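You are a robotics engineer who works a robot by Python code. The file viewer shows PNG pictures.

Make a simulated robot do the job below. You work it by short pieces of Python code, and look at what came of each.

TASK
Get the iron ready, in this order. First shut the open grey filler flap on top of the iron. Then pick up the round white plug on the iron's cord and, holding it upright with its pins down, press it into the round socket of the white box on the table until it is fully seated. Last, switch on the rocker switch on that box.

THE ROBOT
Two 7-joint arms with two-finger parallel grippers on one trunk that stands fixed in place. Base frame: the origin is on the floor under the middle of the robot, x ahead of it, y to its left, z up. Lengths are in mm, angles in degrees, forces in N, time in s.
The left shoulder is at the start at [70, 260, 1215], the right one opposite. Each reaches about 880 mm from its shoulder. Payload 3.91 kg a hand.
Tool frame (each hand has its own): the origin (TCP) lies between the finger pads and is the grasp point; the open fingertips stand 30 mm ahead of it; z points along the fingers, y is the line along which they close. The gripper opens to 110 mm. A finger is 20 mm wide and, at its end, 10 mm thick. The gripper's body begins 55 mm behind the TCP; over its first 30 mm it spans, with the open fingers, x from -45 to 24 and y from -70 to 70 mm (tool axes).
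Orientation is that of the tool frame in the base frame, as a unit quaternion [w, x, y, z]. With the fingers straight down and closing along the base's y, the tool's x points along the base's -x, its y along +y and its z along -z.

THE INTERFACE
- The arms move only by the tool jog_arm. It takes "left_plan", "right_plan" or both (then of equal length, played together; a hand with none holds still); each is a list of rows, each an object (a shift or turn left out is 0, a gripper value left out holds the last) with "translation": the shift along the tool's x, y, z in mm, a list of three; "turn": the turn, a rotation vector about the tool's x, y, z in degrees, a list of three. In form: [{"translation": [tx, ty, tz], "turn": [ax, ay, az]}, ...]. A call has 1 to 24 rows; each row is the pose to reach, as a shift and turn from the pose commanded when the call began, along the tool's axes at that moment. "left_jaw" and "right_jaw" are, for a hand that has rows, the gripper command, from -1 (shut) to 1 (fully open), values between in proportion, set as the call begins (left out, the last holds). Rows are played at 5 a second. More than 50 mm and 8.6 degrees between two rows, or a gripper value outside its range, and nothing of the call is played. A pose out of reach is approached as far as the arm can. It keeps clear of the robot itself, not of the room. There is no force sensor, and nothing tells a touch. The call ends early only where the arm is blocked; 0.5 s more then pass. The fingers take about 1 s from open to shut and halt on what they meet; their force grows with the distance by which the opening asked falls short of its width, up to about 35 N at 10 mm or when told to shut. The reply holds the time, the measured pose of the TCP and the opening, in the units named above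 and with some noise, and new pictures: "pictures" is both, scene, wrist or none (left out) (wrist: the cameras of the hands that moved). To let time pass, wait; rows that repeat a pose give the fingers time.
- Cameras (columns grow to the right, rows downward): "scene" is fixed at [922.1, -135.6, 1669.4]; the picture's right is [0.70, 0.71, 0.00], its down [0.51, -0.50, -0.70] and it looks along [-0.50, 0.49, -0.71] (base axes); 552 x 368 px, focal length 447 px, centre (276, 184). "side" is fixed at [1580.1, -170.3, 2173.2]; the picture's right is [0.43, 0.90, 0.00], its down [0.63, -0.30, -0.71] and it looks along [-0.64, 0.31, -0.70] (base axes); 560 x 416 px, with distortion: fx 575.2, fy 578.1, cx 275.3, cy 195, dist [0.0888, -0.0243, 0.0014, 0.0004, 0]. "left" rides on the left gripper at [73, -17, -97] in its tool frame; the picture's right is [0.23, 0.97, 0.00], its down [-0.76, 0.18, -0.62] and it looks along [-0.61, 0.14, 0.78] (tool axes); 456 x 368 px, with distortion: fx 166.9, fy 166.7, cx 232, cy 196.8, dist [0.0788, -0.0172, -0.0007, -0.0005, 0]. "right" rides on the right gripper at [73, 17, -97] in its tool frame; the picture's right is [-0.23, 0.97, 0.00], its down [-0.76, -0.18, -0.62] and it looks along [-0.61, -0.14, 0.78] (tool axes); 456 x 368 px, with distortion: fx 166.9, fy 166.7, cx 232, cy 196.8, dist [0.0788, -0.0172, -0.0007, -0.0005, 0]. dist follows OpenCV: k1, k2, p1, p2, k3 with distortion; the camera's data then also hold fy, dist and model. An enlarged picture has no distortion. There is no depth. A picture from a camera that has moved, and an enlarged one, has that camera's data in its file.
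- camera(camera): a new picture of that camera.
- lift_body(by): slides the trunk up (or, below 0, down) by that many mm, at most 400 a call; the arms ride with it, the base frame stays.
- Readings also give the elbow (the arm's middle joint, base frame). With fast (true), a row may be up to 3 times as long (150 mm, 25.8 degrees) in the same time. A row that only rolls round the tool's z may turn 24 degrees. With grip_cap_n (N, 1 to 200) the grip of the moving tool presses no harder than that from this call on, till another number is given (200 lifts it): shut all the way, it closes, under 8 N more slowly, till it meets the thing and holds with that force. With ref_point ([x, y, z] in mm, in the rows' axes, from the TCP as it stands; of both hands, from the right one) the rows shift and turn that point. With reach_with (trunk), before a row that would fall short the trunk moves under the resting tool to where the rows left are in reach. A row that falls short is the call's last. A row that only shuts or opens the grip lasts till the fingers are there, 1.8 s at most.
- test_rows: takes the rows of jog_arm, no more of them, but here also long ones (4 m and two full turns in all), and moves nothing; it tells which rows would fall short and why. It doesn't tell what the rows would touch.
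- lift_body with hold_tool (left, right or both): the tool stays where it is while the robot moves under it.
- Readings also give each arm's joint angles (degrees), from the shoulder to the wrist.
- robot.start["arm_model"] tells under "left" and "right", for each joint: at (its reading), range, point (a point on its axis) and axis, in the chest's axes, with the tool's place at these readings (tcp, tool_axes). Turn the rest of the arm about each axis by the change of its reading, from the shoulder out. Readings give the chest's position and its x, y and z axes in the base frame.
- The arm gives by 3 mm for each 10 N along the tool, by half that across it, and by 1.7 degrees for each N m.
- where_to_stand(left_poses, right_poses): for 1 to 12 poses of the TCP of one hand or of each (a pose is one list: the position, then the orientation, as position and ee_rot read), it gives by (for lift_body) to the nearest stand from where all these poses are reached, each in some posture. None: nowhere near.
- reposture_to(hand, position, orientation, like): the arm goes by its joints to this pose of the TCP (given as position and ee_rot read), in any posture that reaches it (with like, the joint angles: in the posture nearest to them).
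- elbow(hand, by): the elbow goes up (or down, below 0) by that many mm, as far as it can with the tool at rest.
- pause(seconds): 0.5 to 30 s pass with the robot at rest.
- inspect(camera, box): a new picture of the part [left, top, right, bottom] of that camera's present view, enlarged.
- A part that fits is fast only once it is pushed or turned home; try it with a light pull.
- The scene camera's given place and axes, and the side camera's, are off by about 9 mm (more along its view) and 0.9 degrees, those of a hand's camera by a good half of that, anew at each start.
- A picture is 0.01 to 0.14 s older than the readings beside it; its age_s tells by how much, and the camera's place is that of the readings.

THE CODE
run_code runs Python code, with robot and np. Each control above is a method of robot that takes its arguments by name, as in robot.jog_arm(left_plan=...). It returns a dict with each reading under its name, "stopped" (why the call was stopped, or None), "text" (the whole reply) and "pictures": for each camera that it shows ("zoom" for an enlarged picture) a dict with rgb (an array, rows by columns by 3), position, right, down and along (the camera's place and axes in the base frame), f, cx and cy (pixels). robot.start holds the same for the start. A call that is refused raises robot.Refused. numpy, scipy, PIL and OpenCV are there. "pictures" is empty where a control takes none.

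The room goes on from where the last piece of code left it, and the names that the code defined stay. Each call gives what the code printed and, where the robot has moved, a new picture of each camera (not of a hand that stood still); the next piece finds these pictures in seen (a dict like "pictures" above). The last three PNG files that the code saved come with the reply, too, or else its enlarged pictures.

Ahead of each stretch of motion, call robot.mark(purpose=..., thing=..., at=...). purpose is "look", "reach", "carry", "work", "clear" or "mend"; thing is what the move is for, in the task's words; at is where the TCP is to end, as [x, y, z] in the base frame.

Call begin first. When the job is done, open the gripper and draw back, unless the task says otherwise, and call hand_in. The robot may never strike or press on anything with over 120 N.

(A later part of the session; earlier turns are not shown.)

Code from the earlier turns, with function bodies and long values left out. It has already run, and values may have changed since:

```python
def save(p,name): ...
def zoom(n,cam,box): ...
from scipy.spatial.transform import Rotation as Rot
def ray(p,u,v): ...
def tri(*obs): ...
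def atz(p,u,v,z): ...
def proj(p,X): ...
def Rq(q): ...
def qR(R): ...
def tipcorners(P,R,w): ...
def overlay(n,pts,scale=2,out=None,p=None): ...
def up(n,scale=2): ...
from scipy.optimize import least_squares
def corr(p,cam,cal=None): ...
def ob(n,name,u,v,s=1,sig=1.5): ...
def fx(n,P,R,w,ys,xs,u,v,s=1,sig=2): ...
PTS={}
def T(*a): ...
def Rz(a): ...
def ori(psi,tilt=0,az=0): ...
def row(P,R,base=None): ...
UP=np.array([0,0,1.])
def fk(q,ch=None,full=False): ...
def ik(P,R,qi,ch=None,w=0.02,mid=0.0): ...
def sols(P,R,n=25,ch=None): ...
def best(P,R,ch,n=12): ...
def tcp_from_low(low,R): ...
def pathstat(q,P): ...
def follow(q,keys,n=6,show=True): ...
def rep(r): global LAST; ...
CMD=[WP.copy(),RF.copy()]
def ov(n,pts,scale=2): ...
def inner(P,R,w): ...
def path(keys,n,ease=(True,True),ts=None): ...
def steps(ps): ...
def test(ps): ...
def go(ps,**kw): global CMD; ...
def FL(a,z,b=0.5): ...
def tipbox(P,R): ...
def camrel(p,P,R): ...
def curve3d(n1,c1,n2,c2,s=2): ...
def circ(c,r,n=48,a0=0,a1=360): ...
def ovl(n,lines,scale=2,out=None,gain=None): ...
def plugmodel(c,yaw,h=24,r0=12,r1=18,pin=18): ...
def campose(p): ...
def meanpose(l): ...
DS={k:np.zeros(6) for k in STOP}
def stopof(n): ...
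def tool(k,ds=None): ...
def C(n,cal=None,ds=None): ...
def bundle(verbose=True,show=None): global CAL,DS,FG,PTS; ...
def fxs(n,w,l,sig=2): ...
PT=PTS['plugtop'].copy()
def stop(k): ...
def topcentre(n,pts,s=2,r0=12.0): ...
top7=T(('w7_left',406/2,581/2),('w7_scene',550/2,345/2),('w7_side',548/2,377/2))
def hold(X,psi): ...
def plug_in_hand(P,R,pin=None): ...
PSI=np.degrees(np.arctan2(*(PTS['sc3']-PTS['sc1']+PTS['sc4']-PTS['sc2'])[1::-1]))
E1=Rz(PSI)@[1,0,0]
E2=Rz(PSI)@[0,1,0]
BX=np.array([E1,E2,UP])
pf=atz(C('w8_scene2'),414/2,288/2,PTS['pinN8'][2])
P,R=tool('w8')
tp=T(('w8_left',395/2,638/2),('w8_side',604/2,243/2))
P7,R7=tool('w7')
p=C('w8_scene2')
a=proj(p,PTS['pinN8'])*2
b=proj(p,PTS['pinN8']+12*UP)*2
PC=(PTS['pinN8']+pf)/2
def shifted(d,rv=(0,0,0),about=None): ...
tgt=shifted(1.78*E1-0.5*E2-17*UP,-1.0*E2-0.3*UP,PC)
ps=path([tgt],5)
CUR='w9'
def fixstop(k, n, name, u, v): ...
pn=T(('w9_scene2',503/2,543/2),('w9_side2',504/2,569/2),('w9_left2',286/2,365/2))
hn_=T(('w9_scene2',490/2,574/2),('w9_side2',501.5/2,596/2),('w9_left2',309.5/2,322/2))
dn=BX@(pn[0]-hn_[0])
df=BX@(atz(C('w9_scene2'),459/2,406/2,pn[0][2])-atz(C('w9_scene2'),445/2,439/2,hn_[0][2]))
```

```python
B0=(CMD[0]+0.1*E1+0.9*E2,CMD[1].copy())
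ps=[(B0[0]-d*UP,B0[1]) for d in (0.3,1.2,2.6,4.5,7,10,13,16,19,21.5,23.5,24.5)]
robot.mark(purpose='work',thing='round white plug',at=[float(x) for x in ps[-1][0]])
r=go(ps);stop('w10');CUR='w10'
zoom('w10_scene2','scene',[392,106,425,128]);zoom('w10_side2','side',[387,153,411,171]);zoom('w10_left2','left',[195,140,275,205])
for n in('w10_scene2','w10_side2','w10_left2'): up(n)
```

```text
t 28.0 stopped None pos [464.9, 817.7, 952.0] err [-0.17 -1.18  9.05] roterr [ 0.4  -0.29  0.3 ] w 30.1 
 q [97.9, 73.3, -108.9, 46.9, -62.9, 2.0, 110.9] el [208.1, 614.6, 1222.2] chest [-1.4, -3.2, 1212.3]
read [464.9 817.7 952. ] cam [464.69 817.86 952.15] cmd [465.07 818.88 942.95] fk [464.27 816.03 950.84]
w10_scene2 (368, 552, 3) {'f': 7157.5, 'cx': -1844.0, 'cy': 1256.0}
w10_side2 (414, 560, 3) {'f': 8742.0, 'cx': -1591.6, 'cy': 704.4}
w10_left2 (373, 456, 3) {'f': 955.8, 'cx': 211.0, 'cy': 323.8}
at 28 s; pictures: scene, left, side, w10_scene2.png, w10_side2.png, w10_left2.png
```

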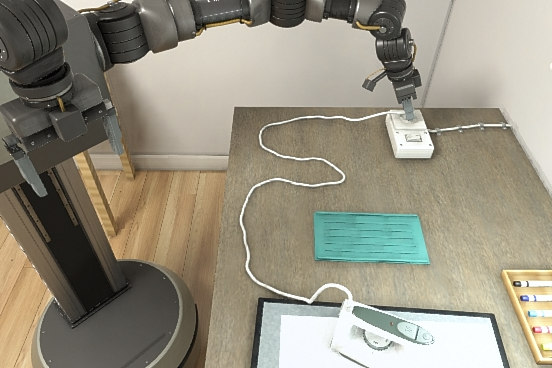

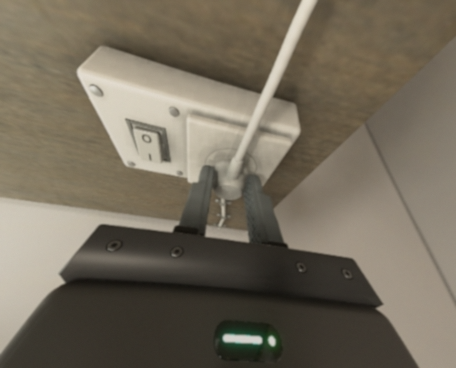

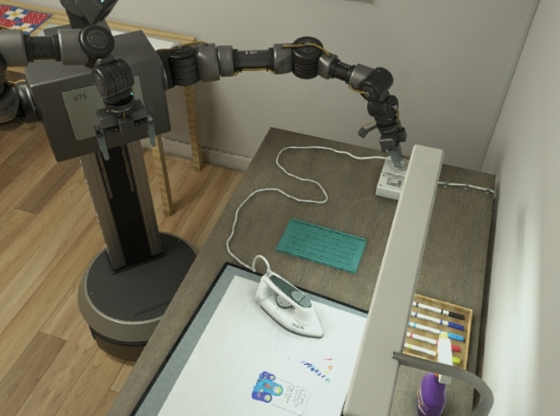

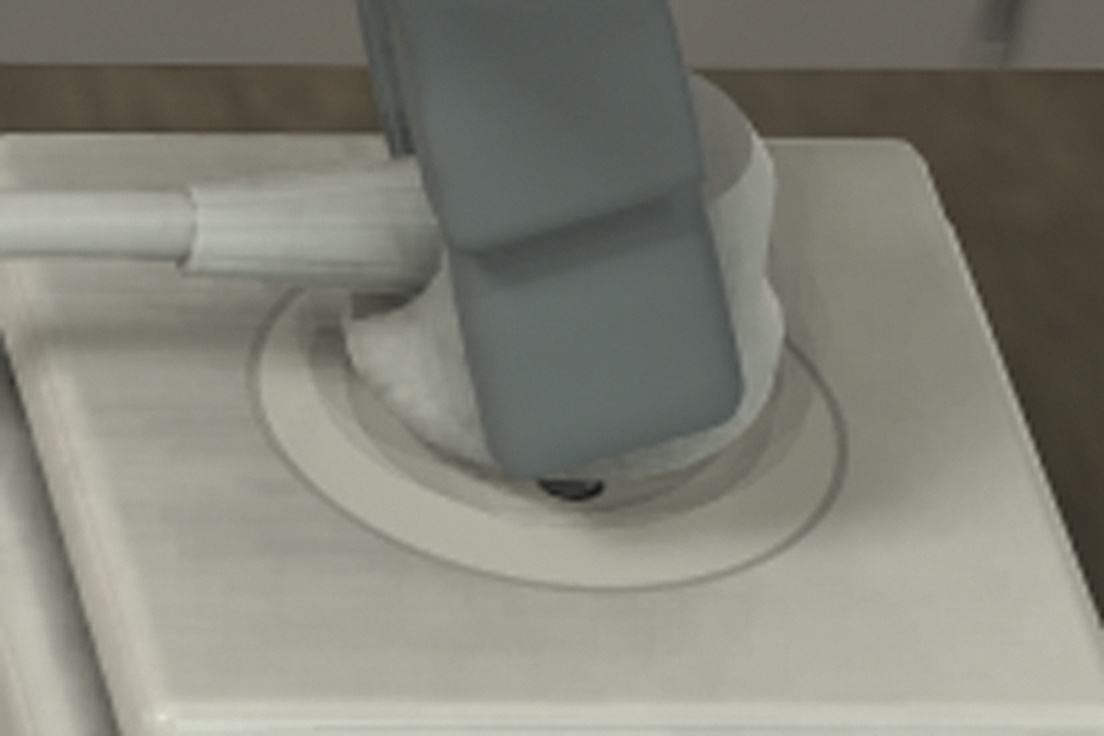

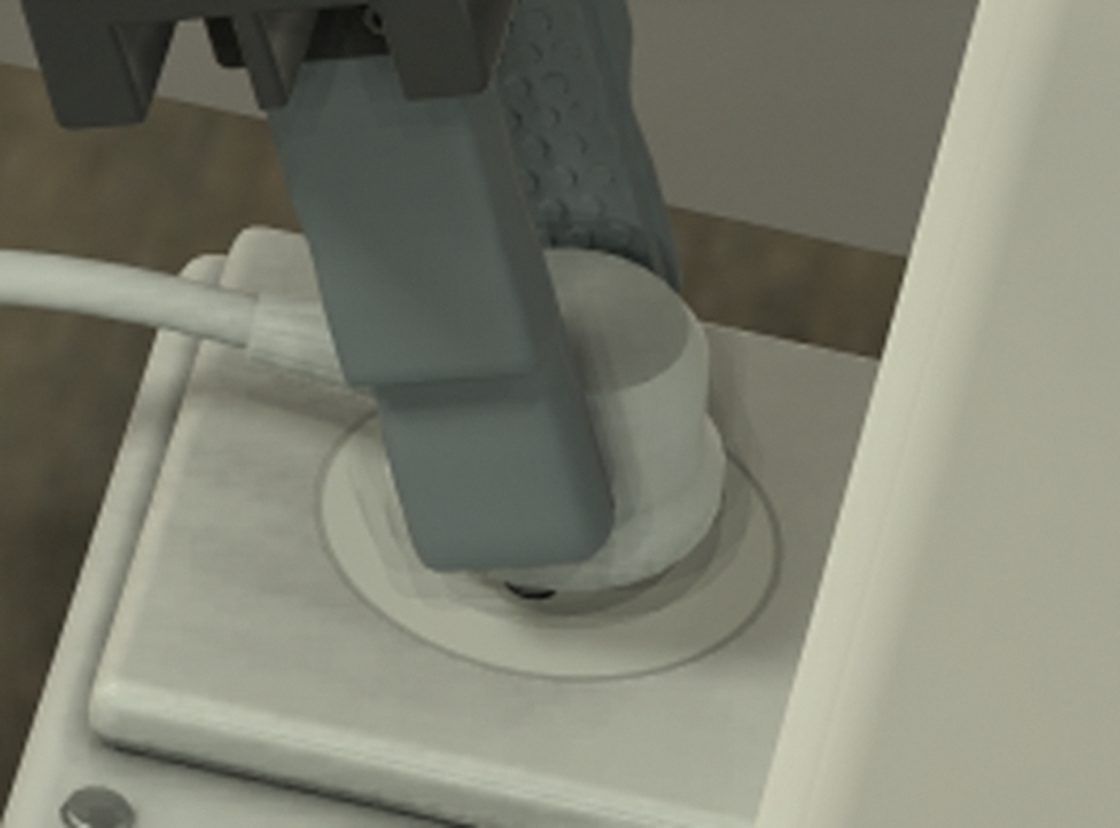

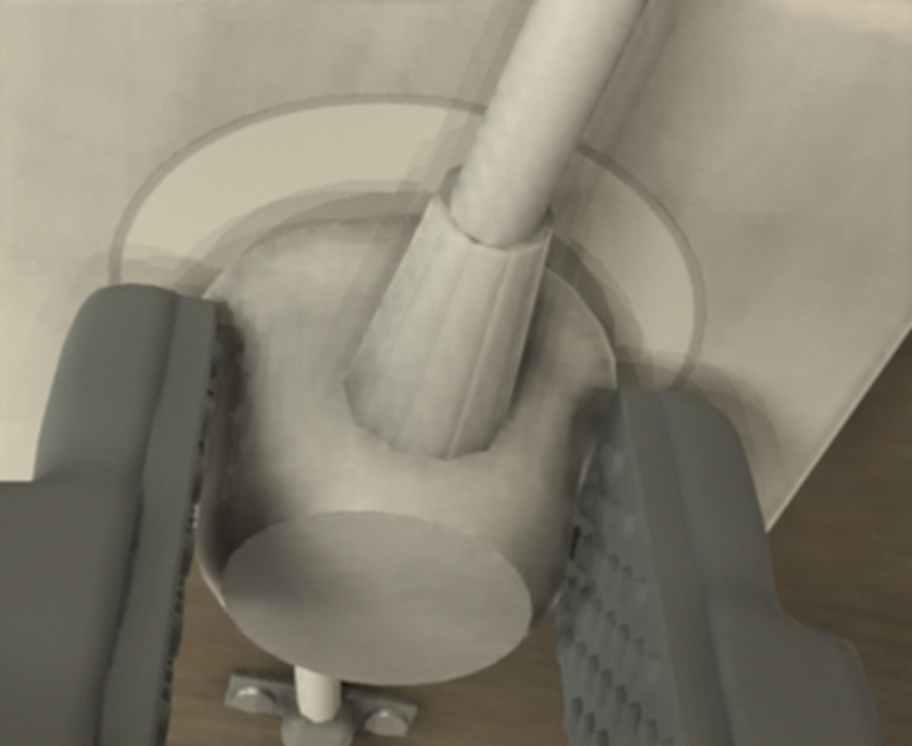

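```python
SOCK=(PTS['holeF']+PTS['holeN'])/2
def fitcircle(sets,r,x0):
    # sets: {pic:[(u,v)..]} in 2x pixels, points on a level circle of radius r
    def f(x):
        out=[]
        for n,l in sets.items():
            p=C(n)
            for u,v in l: out.append(np.linalg.norm((atz(p,u/2,v/2,x[2])-x)[:2])-r)
        return out
    s=least_squares(f,x0);return s.x,np.abs(s.fun).max()
tp=fitcircle({'w10_scene2':[(695,76),(735,105),(755,145),(740,180),(706,203)],'w10_side2':[(555,249),(620,257),(670,288),(691,330),(665,373),(590,392)]},12.1,SOCK+30*UP);print(BX@(tp[0]-SOCK),tp[1])
bt=fitcircle({'w10_scene2':[(355,372),(400,425),(450,455),(580,481),(660,478),(740,440)],'w10_side2':[(480,574),(560,591),(620,586),(680,560),(712,520)]},17.6,SOCK+6*UP);print(BX@(bt[0]-SOCK),bt[1])
tp9=fitcircle({'w9_scene2':[(675,38),(715,70),(730,105),(715,143),(685,162)],'w9_side2':[(552,160),(620,168),(670,200),(692,243),(665,287),(585,307)]},12.1,SOCK+40*UP);print('w9',BX@(tp9[0]-SOCK),tp9[1])
bt9=fitcircle({'w9_scene2':[(325,335),(370,385),(420,412),(550,442),(630,438),(710,402)],'w9_side2':[(470,487),(550,505),(610,501),(670,476),(704,435)]},17.6,SOCK+20*UP);print('w9',BX@(bt9[0]-SOCK),bt9[1])
print('top in hand cam now',np.array(ray(C('w10_left2'),377/2,598/2)[1])@tool('w10')[1],'before',np.array(ray(C('w8_left'),395/2,638/2)[1])@tool('w8')[1])
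```

```text
[-1.31 -0.04 29.45] 0.41240161371966977
[-0.81  0.27  5.54] 0.37879303392547925
w9 [-0.07 -0.1  44.04] 0.5602993265875025
w9 [-0.51 -1.72 21.61] 0.5959023618038835
top in hand cam now [-0.59  0.12  0.8 ] before [-0.59  0.12  0.8 ]
at 28 s; pictures: none, as the robot has not moved
```

```python
B1=(CMD[0].copy(),CMD[1].copy())
ps=[(B1[0]-d*UP+e*E1,B1[1]) for d,e in ((1,.6),(3,1.2),(5,1.5),(7,1.7),(9,1.8),(10.3,1.8))]
robot.mark(purpose='work',thing='round white plug',at=[float(x) for x in ps[-1][0]])
r=go(ps);stop('w11');CUR='w11'
zoom('w11_scene2','scene',[392,106,425,128]);zoom('w11_side2','side',[387,153,411,171]);zoom('w11_left2','left',[195,140,275,205])
for n in('w11_scene2','w11_side2','w11_left2'): up(n)
```

```text
t 29.4 stopped None pos [465.2, 819.1, 944.8] err [-1.14 -1.05 12.15] roterr [ 0.7  -0.43  0.37] w 30.1 
 q [96.1, 72.7, -108.8, 45.6, -61.5, 3.1, 110.8] el [209.6, 609.9, 1217.9] chest [-1.8, -3.5, 1212.0]
read [465.2 819.1 944.8] cam [464.32 817.54 945.6 ] cmd [466.34 820.15 932.65] fk [465.04 817.81 942.38]
w11_scene2 (368, 552, 3) {'f': 7157.5, 'cx': -1844.0, 'cy': 1256.0}
w11_side2 (414, 560, 3) {'f': 8742.0, 'cx': -1591.6, 'cy': 704.4}
w11_left2 (373, 456, 3) {'f': 955.8, 'cx': 211.0, 'cy': 323.8}
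at 29 s; pictures: scene, left, side, w11_scene2.png, w11_side2.png, w11_left2.png
```

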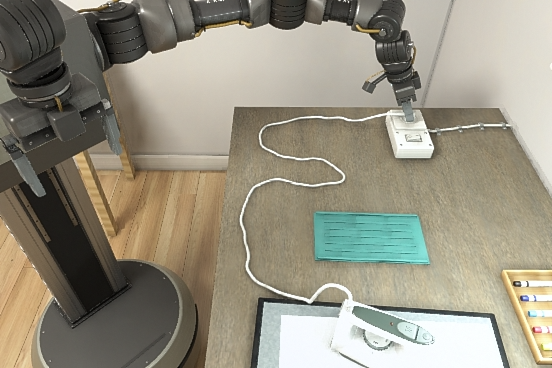

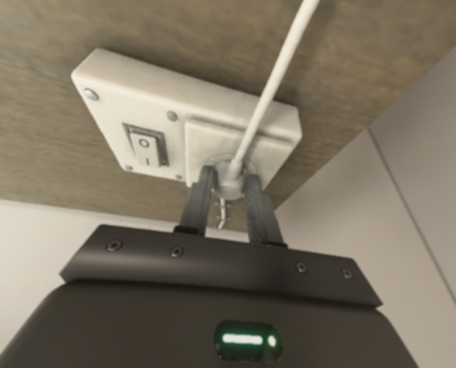

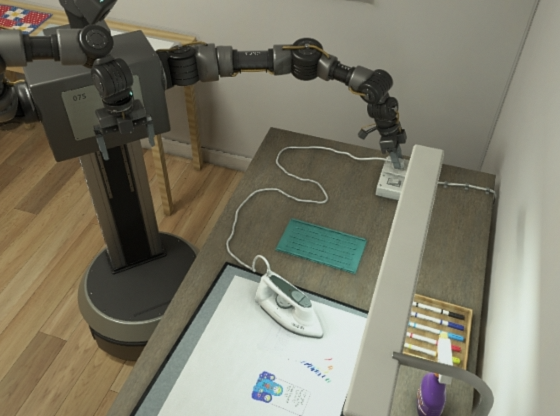

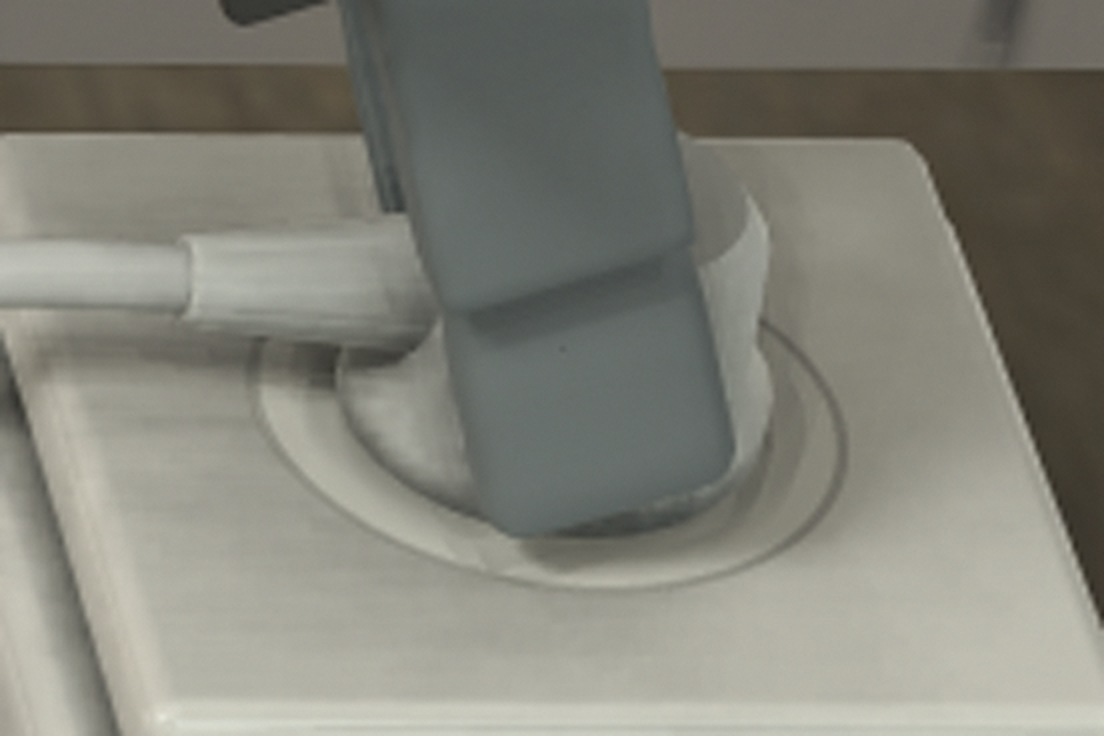

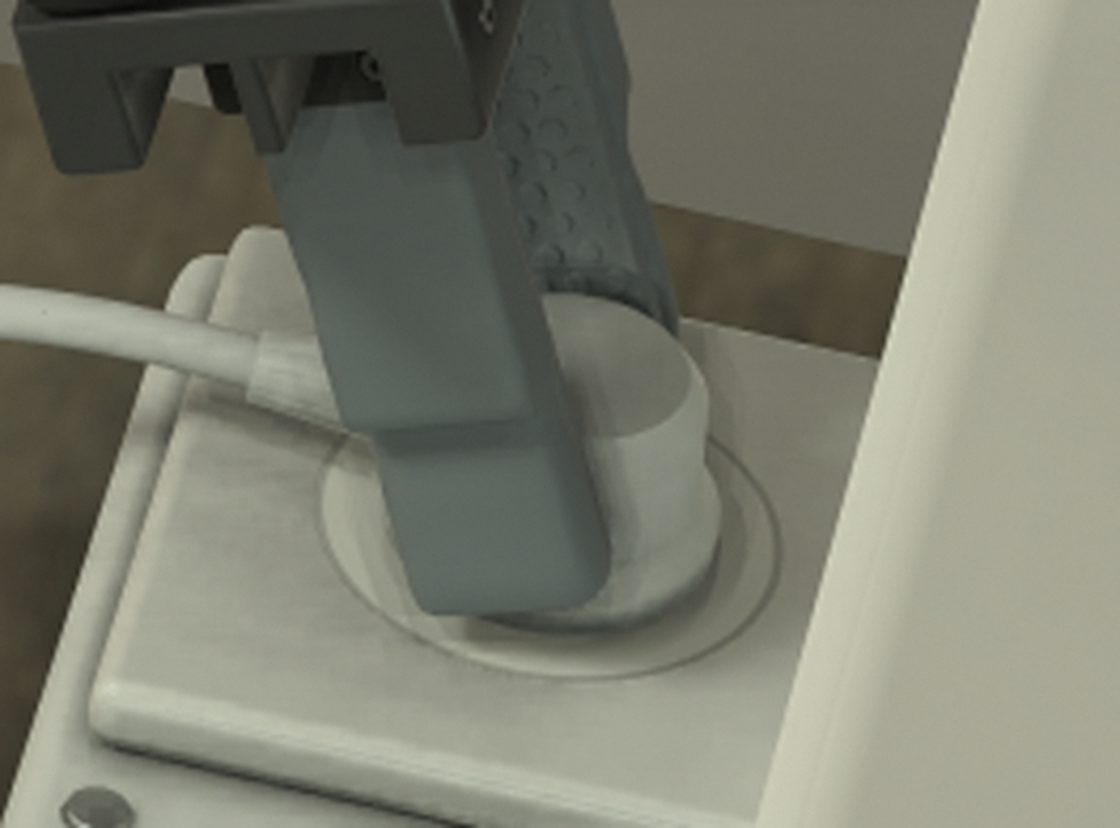

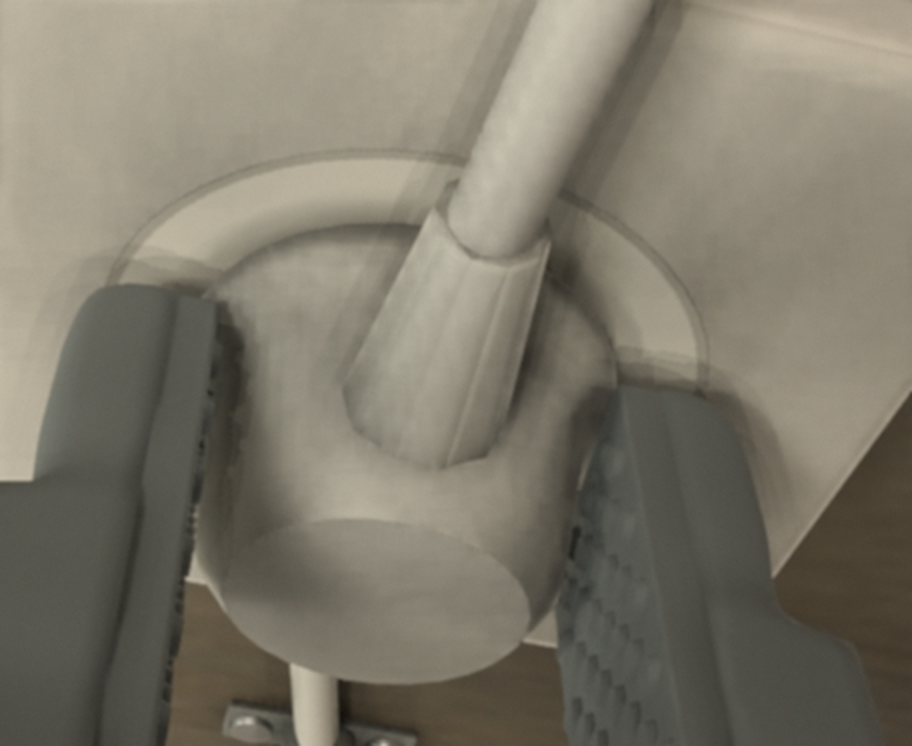

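```python
tp=fitcircle({'w11_scene2':[(682,133),(725,163),(748,200),(735,237),(700,266)],'w11_side2':[(545,293),(620,303),(670,334),(692,378),(665,419),(592,437)]},12.1,SOCK+23*UP);print(BX@(tp[0]-SOCK),tp[1])
bt=fitcircle({'w11_scene2':[(345,418),(390,473),(450,508),(600,537),(670,528),(740,487)],'w11_side2':[(480,617),(560,633),(620,628),(680,601),(710,560)]},17.6,SOCK+0*UP);print(BX@(bt[0]-SOCK),bt[1])
# the same fit on the plug as it stood on the table, for its height
t0=fitcircle({'w6_scene':[(550,275),(480,294),(447,345),(480,402),(550,421),(620,404),(652,350),(620,296)],'w6_side':[(547,311),(480,328),(449,380),(480,432),(547,450),(615,431),(646,380),(615,330)]},12.1,PT);b0=fitcircle({'w6_scene':[(405,515),(440,556),(490,582),(545,591),(610,581),(660,552)],'w6_side':[(412,540),(450,586),(500,608),(545,614),(600,608)]},17.6,PT-23*UP);print(t0,b0,t0[0]-b0[0])
M=[circ(SOCK+22.8*UP,12.1),circ(SOCK,17.6),circ(SOCK,24)]
for n in('w11_scene2','w11_side2'): ovl(n,M)
```

```text
[-0.35  0.32 22.93] 0.29505277497958105
[-0.07 -0.26  0.17] 0.20456312721175607
(array([396.13, 430.03, 902.52]), np.float64(0.3008806115431959)) (array([395.24, 430.96, 878.18]), np.float64(0.1347195357976645)) [ 0.89 -0.93 24.34]
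at 29 s; pictures: w11_scene2.png, w11_side2.png
```

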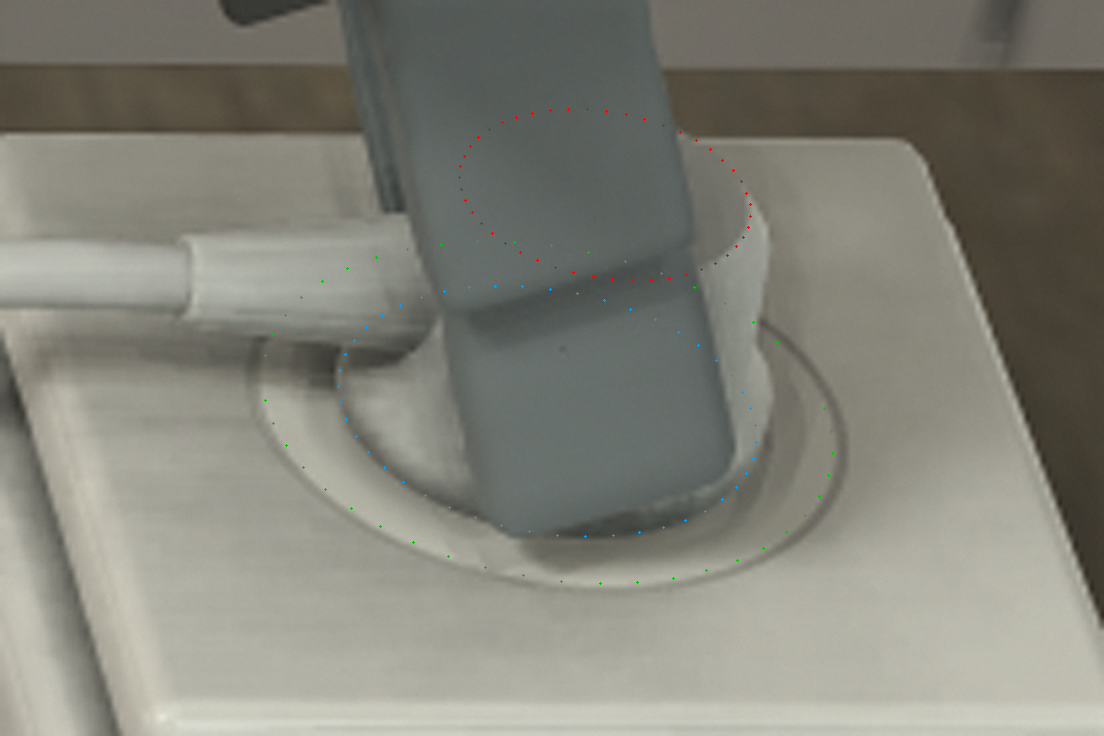

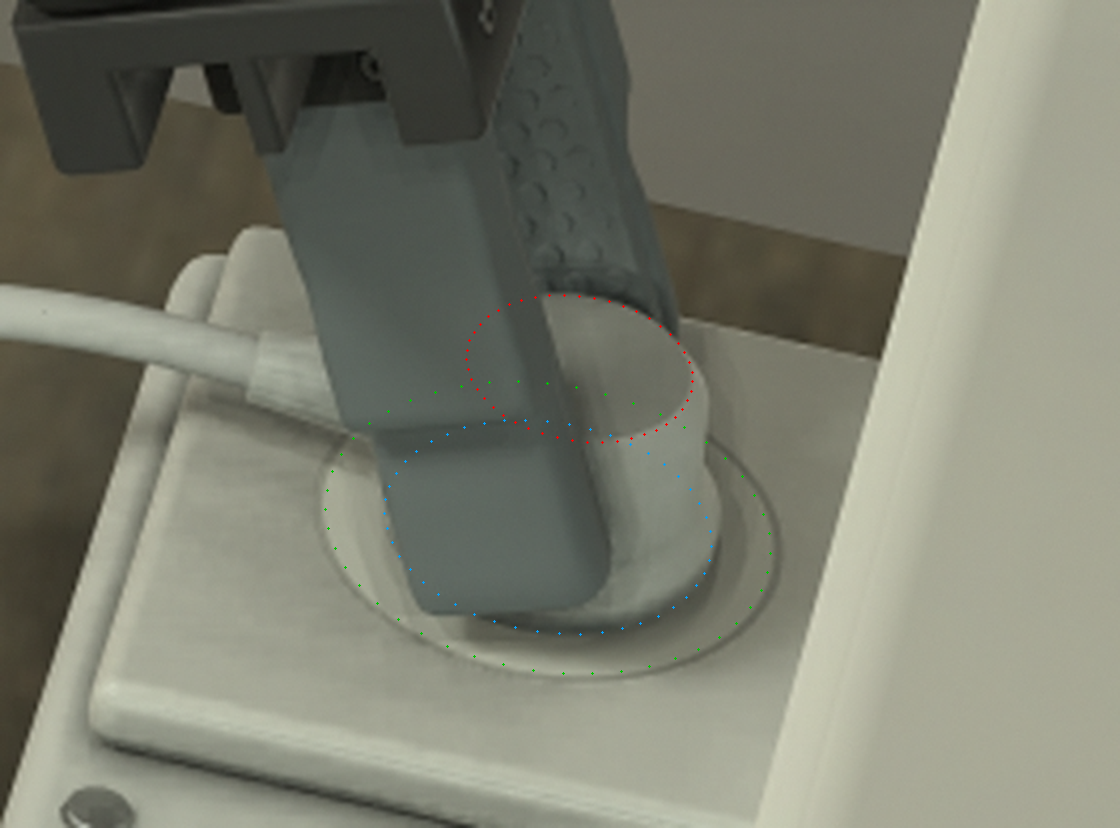

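```python
N=np.array([B0[0][0],B0[0][1],944.8]);Rn=CMD[1].copy()
robot.mark(purpose='clear',thing='round white plug',at=[float(x) for x in N-44*Rn[:,2]])
r=go([(CMD[0]+(N-CMD[0])*s,Rn) for s in(.35,.75,1)])
r=go([(N,Rn)]+[(N-d*Rn[:,2],Rn) for d in(5,16,30,40,44)],left_jaw=-0.15);stop('w12');CUR='w12'
zoom('w12_scene2','scene',[392,106,425,128]);zoom('w12_side2','side',[387,153,411,171]);zoom('w12_left2','left',[190,110,280,183])
for n in('w12_scene2','w12_side2','w12_left2'): ovl(n,M)
```

```text
t 30.2 stopped None pos [465.5, 819.5, 944.9] err [0.43 0.62 0.1 ] roterr [-0.05 -0.09  0.23] w 30.1 
 q [97.0, 73.1, -108.5, 46.1, -62.9, 2.6, 110.5] el [210.5, 613.6, 1216.6] chest [0.3, 1.0, 1210.9]
t 32.1 stopped None pos [453.8, 807.9, 986.4] err [-0.06  0.11  0.52] roterr [-0.   -0.04 -0.13] w 47.4 
 q [104.4, 76.8, -105.7, 53.0, -70.8, -3.6, 110.2] el [183.7, 620.0, 1234.5] chest [0.2, 0.9, 1211.1]
read [453.8 807.9 986.4] cam [453.5  807.42 985.76] cmd [453.86 807.79 985.88] fk [453.59 808.55 986.23]
w12_scene2 (368, 552, 3) {'f': 7157.5, 'cx': -1844.0, 'cy': 1256.0}
w12_side2 (414, 560, 3) {'f': 8742.0, 'cx': -1591.6, 'cy': 704.4}
w12_left2 (373, 456, 3) {'f': 851.1, 'cx': 212.6, 'cy': 438.3}
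at 32 s; pictures: scene, right, left, side, w12_scene2.png, w12_side2.png, w12_left2.png
```

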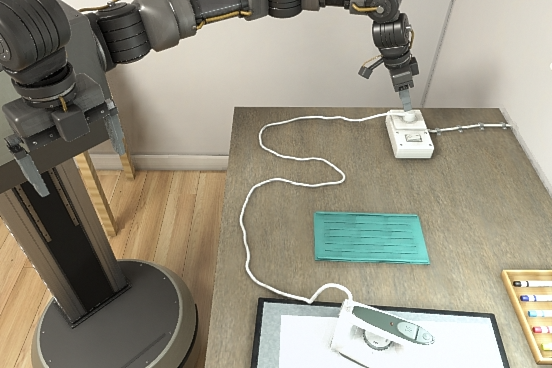

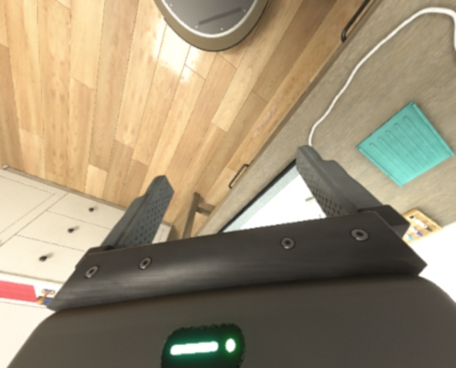

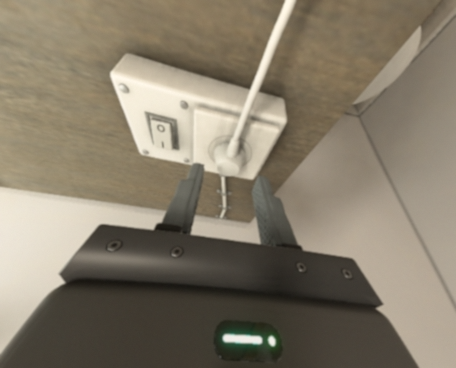

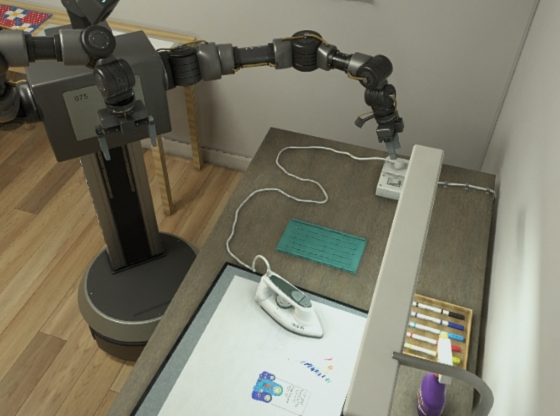

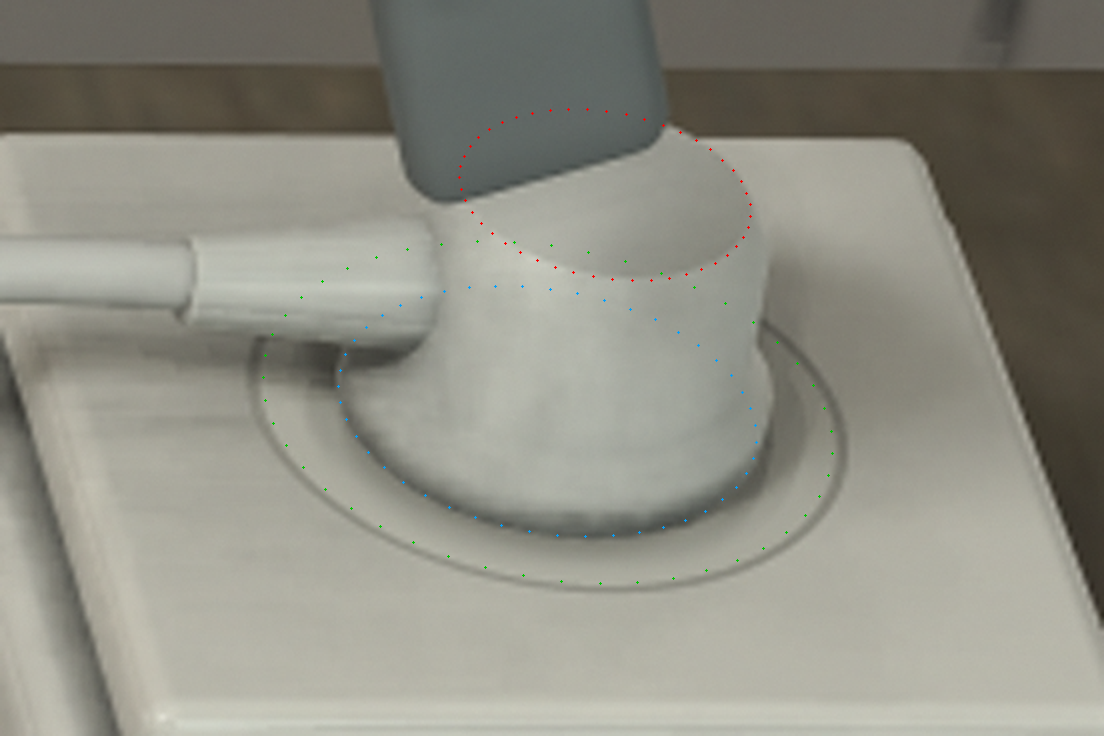

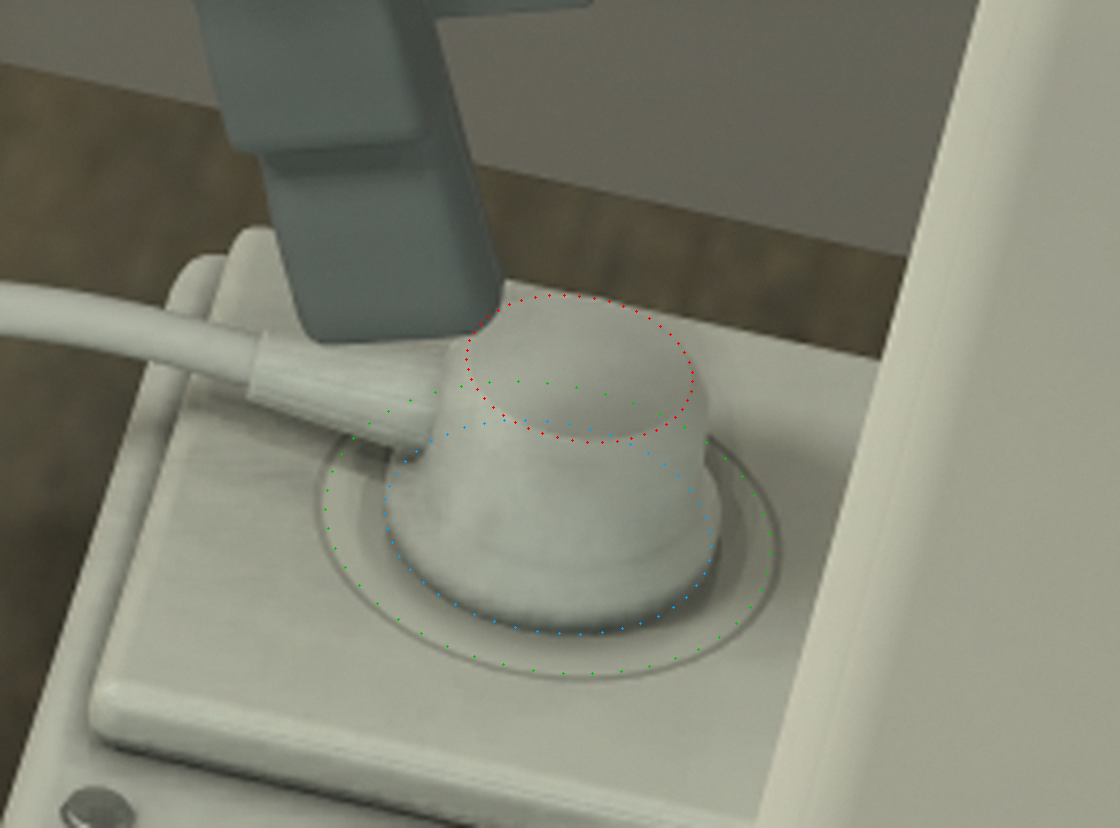

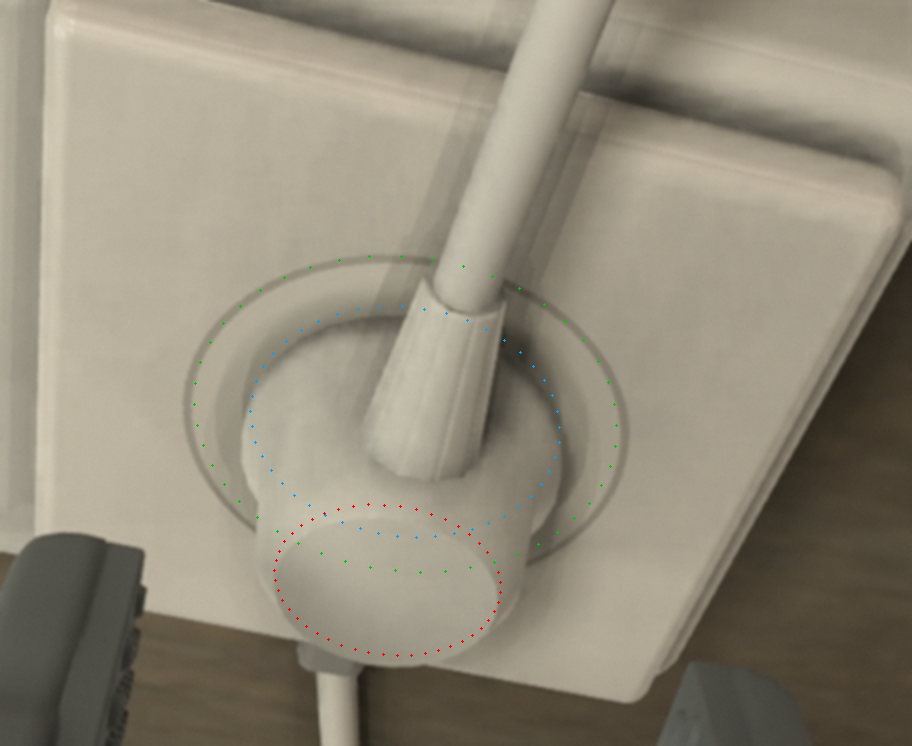

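```python
RSW=ori(45,22,45)
Ip=PTS['I']+0.8*E1
def SW(h,e=0,s=0): return (tcp_from_low(Ip+h*UP+e*E1+s*E2,RSW),RSW)
ps=path([SW(38,-22,45),SW(24,-4,8),SW(8)],8)
test(ps+[SW(-7)])
robot.mark(purpose='reach',thing='rocker switch on the white box',at=[float(x) for x in ps[-1][0]])
r=go(ps,left_jaw=-1);stop('w13');CUR='w13'
zoom('w13_scene','scene',[392,118,438,149]);zoom('w13_left','left',[190,125,280,198])
P,R=tool('w13');low=P+R@np.array([9.7,0,30]);print('low edge - I',BX@(low-PTS['I']))
for n in('w13_scene','w13_left'): ovl(n,[[PTS['I'],PTS['O']],tipbox(P,R)])
```

```text
steps (np.float64(17.20586264302427), np.float64(0.424281205260594)) | every row is in reach
t 34.3 stopped None pos [531.6, 779.7, 947.2] err [ 0.33  1.02 -1.25] roterr [-0.11 -0.01 -0.09] w 0.0 
 q [95.1, 64.4, -108.3, 42.8, -62.3, 2.3, 116.1] el [258.4, 590.5, 1218.4] chest [-0.7, 1.3, 1212.9]
read [531.6 779.7 947.2] cam [530.91 778.36 947.89] cmd [531.27 778.68 948.45] fk [529.53 779.97 947.8 ]
w13_scene (368, 552, 3) {'f': 5310.4, 'cx': -1374.1, 'cy': 783.5}
w13_left (373, 456, 3) {'f': 850.4, 'cx': 212.9, 'cy': 363.7}
low edge - I [1.3  0.21 7.21]
at 34 s; pictures: scene, left, side, w13_scene.png, w13_left.png
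```

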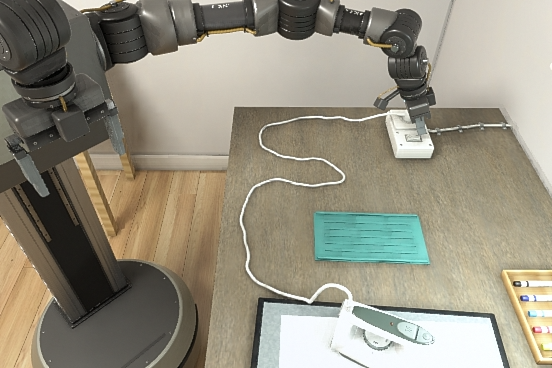

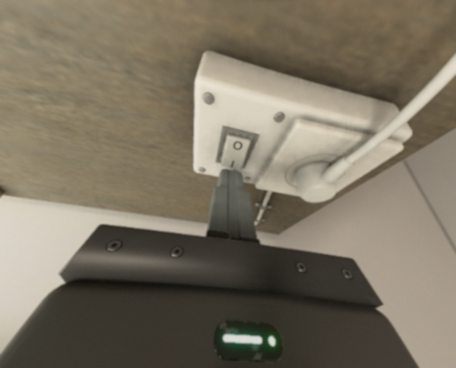

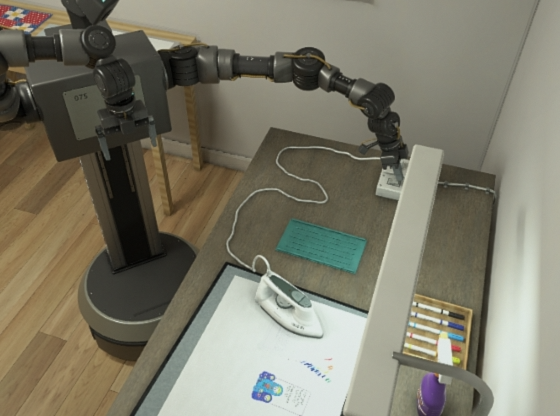

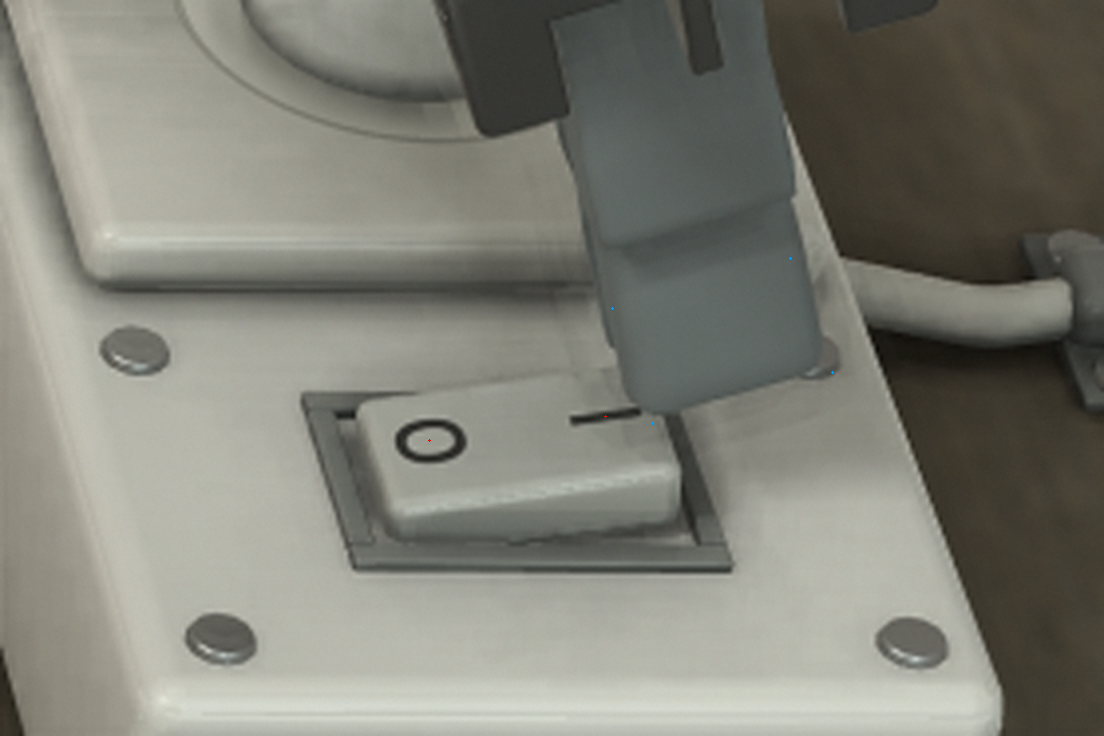

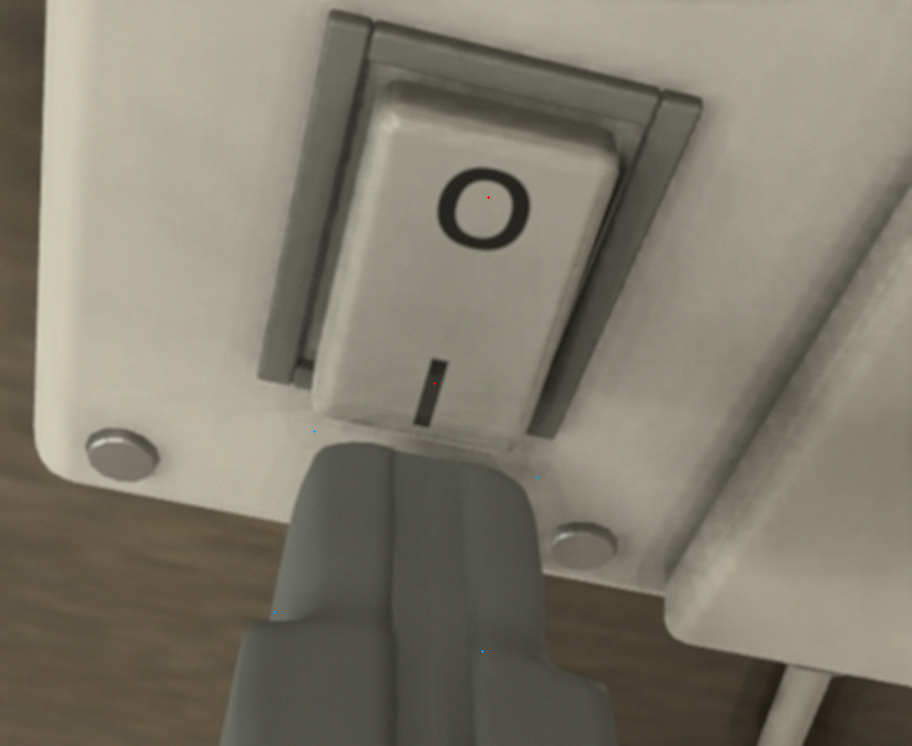

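```python
ps=[SW(h) for h in(4.5,1.5,-1,-3,-5,-6.3)]
robot.mark(purpose='work',thing='rocker switch on the white box',at=[float(x) for x in ps[-1][0]])
r=go(ps);stop('w14');CUR='w14'
zoom('w14_scene','scene',[392,118,438,149]);zoom('w14_left','left',[190,125,280,198])
P,R=tool('w14');low=P+R@np.array([9.7,0,30]);print('low edge - I',BX@(low-PTS['I']))
for n in('w14_scene','w14_left'): ovl(n,[[PTS['I'],PTS['O'],PTS['O']+3.6*UP]])
```

```text
t 35.6 stopped None pos [531.3, 779.0, 938.1] err [0.03 0.32 3.95] roterr [ 0.16 -0.41  0.04] w 0.0 
 q [93.1, 64.5, -107.7, 43.0, -60.4, 2.1, 116.7] el [259.4, 588.8, 1213.8] chest [0.3, -0.1, 1212.6]
read [531.3 779.  938.1] cam [530.47 779.72 937.25] cmd [531.27 778.68 934.15] fk [531.18 779.87 936.19]
w14_scene (368, 552, 3) {'f': 5310.4, 'cx': -1374.1, 'cy': 783.5}
w14_left (373, 456, 3) {'f': 850.4, 'cx': 212.9, 'cy': 363.7}
low edge - I [ 1.53  0.68 -2.64]
at 36 s; pictures: scene, left, side, w14_scene.png, w14_left.png
```

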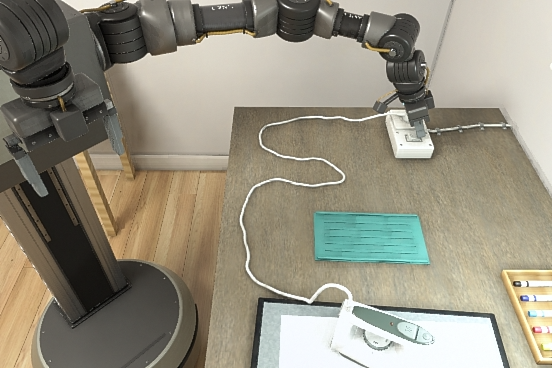

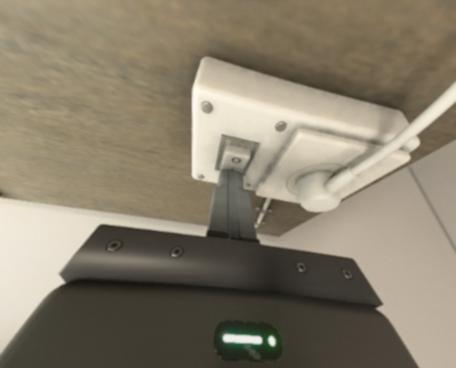

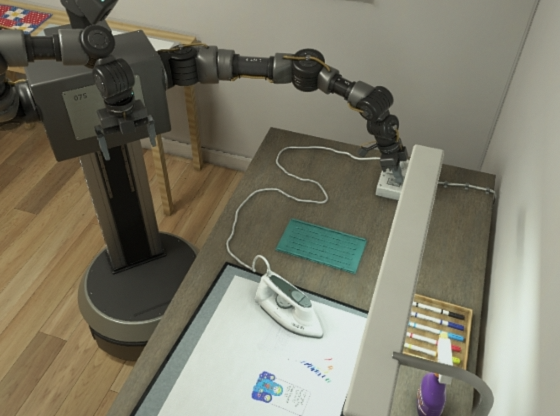

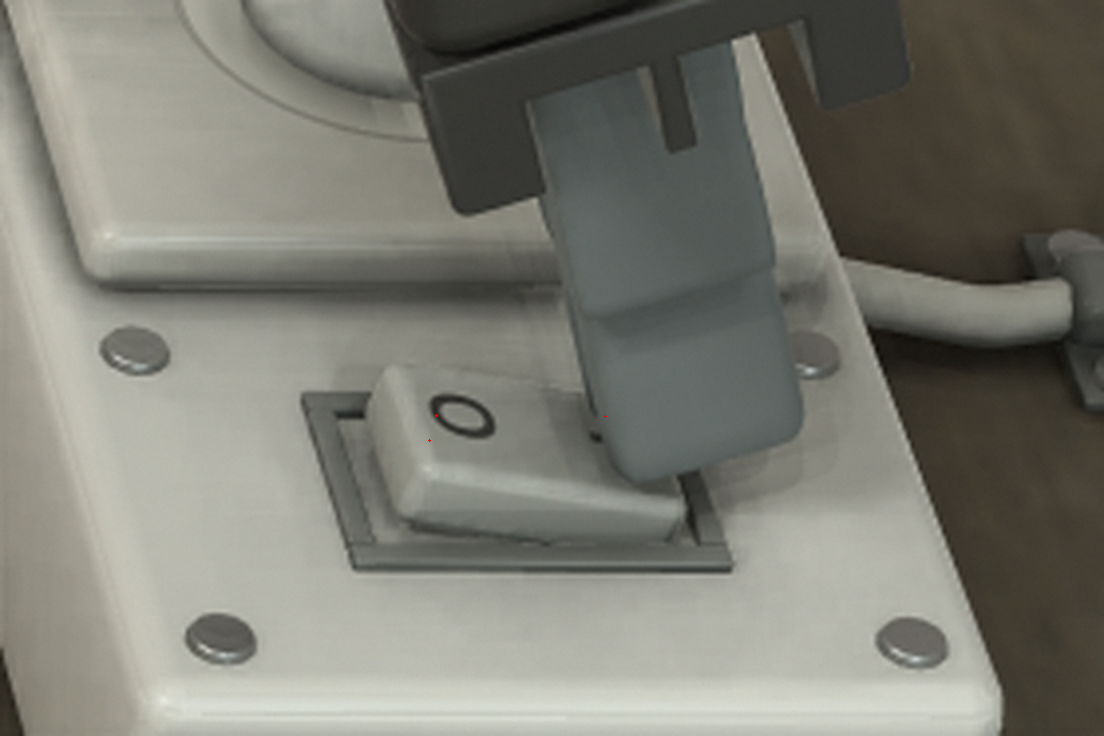

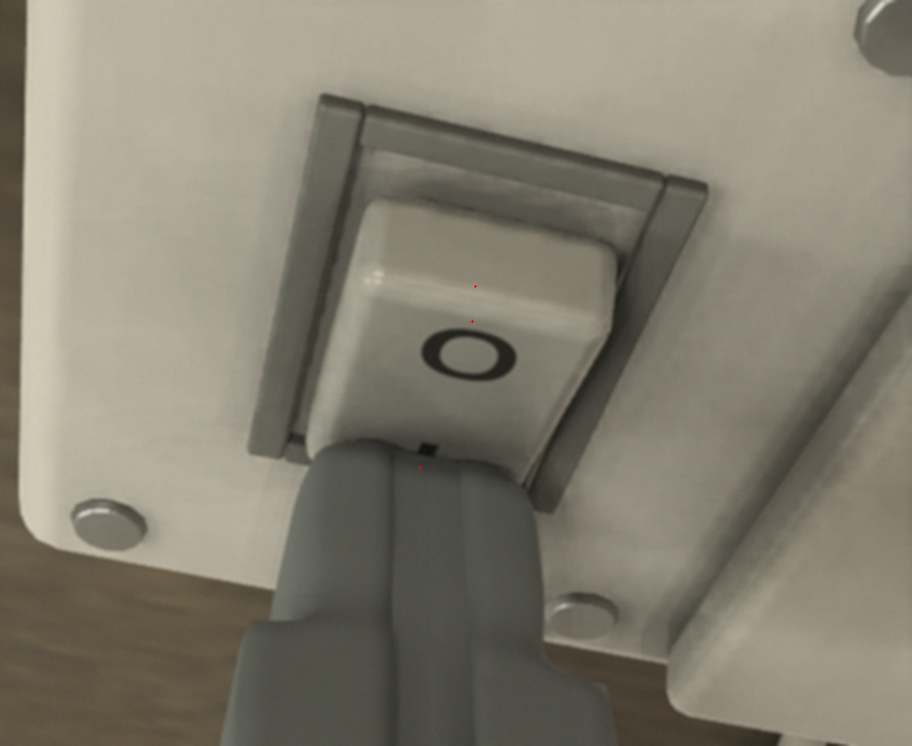

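```python
END=(np.array([490,700,1060.]),ori(40,22,40))
robot.mark(purpose='clear',thing='rocker switch on the white box',at=[float(x) for x in END[0]])
r=go([SW(2),SW(18,-3),SW(40,-9,-2)])
ps=path([END],6,ease=(False,True));test(ps)
r=go(ps,left_jaw=1);stop('w15')
zoom('w15_scene','scene',[380,102,452,160]);zoom('w15_scene2','scene',[395,316,447,351]);zoom('w15_side','side',[245,250,335,345])
ovl('w15_scene',M[:2]);up('w15_scene2');up('w15_side')
```

```text
t 36.7 stopped None pos [526.3, 771.9, 979.9] err [-0.01  1.   -0.55] roterr [-0.21 -0.05 -0.11] w 0.0 
 q [100.0, 66.6, -106.1, 47.4, -67.8, -2.0, 116.3] el [243.9, 597.2, 1234.5] chest [-0.1, 0.8, 1212.4]
steps (np.float64(24.210834594533132), np.float64(1.0752688172043017)) | every row is in reach
t 38.2 stopped None pos [490.0, 701.1, 1058.3] err [ 0.   1.1 -1.7] roterr [ 0.15 -0.3   0.29] w 109.9 
 q [120.5, 75.1, -110.8, 76.4, -83.2, -9.0, 129.1] el [183.4, 618.3, 1264.0] chest [0.3, 1.0, 1209.1]
read [ 490.   701.1 1058.3] cam [ 489.73  701.11 1058.49] cmd [ 490.  700. 1060.] fk [ 488.92  702.23 1058.01]
w15_scene (368, 552, 3) {'f': 2838.3, 'cx': -612.3, 'cy': 520.3}
w15_scene2 (368, 552, 3) {'f': 4703.5, 'cx': -1248.6, 'cy': -1387.9}
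w15_side (414, 560, 3) {'f': 2541.2, 'cx': 215.1, 'cy': -241.4}
at 38 s; pictures: scene, left, side, w15_scene.png, w15_scene2.png, w15_side.png
```

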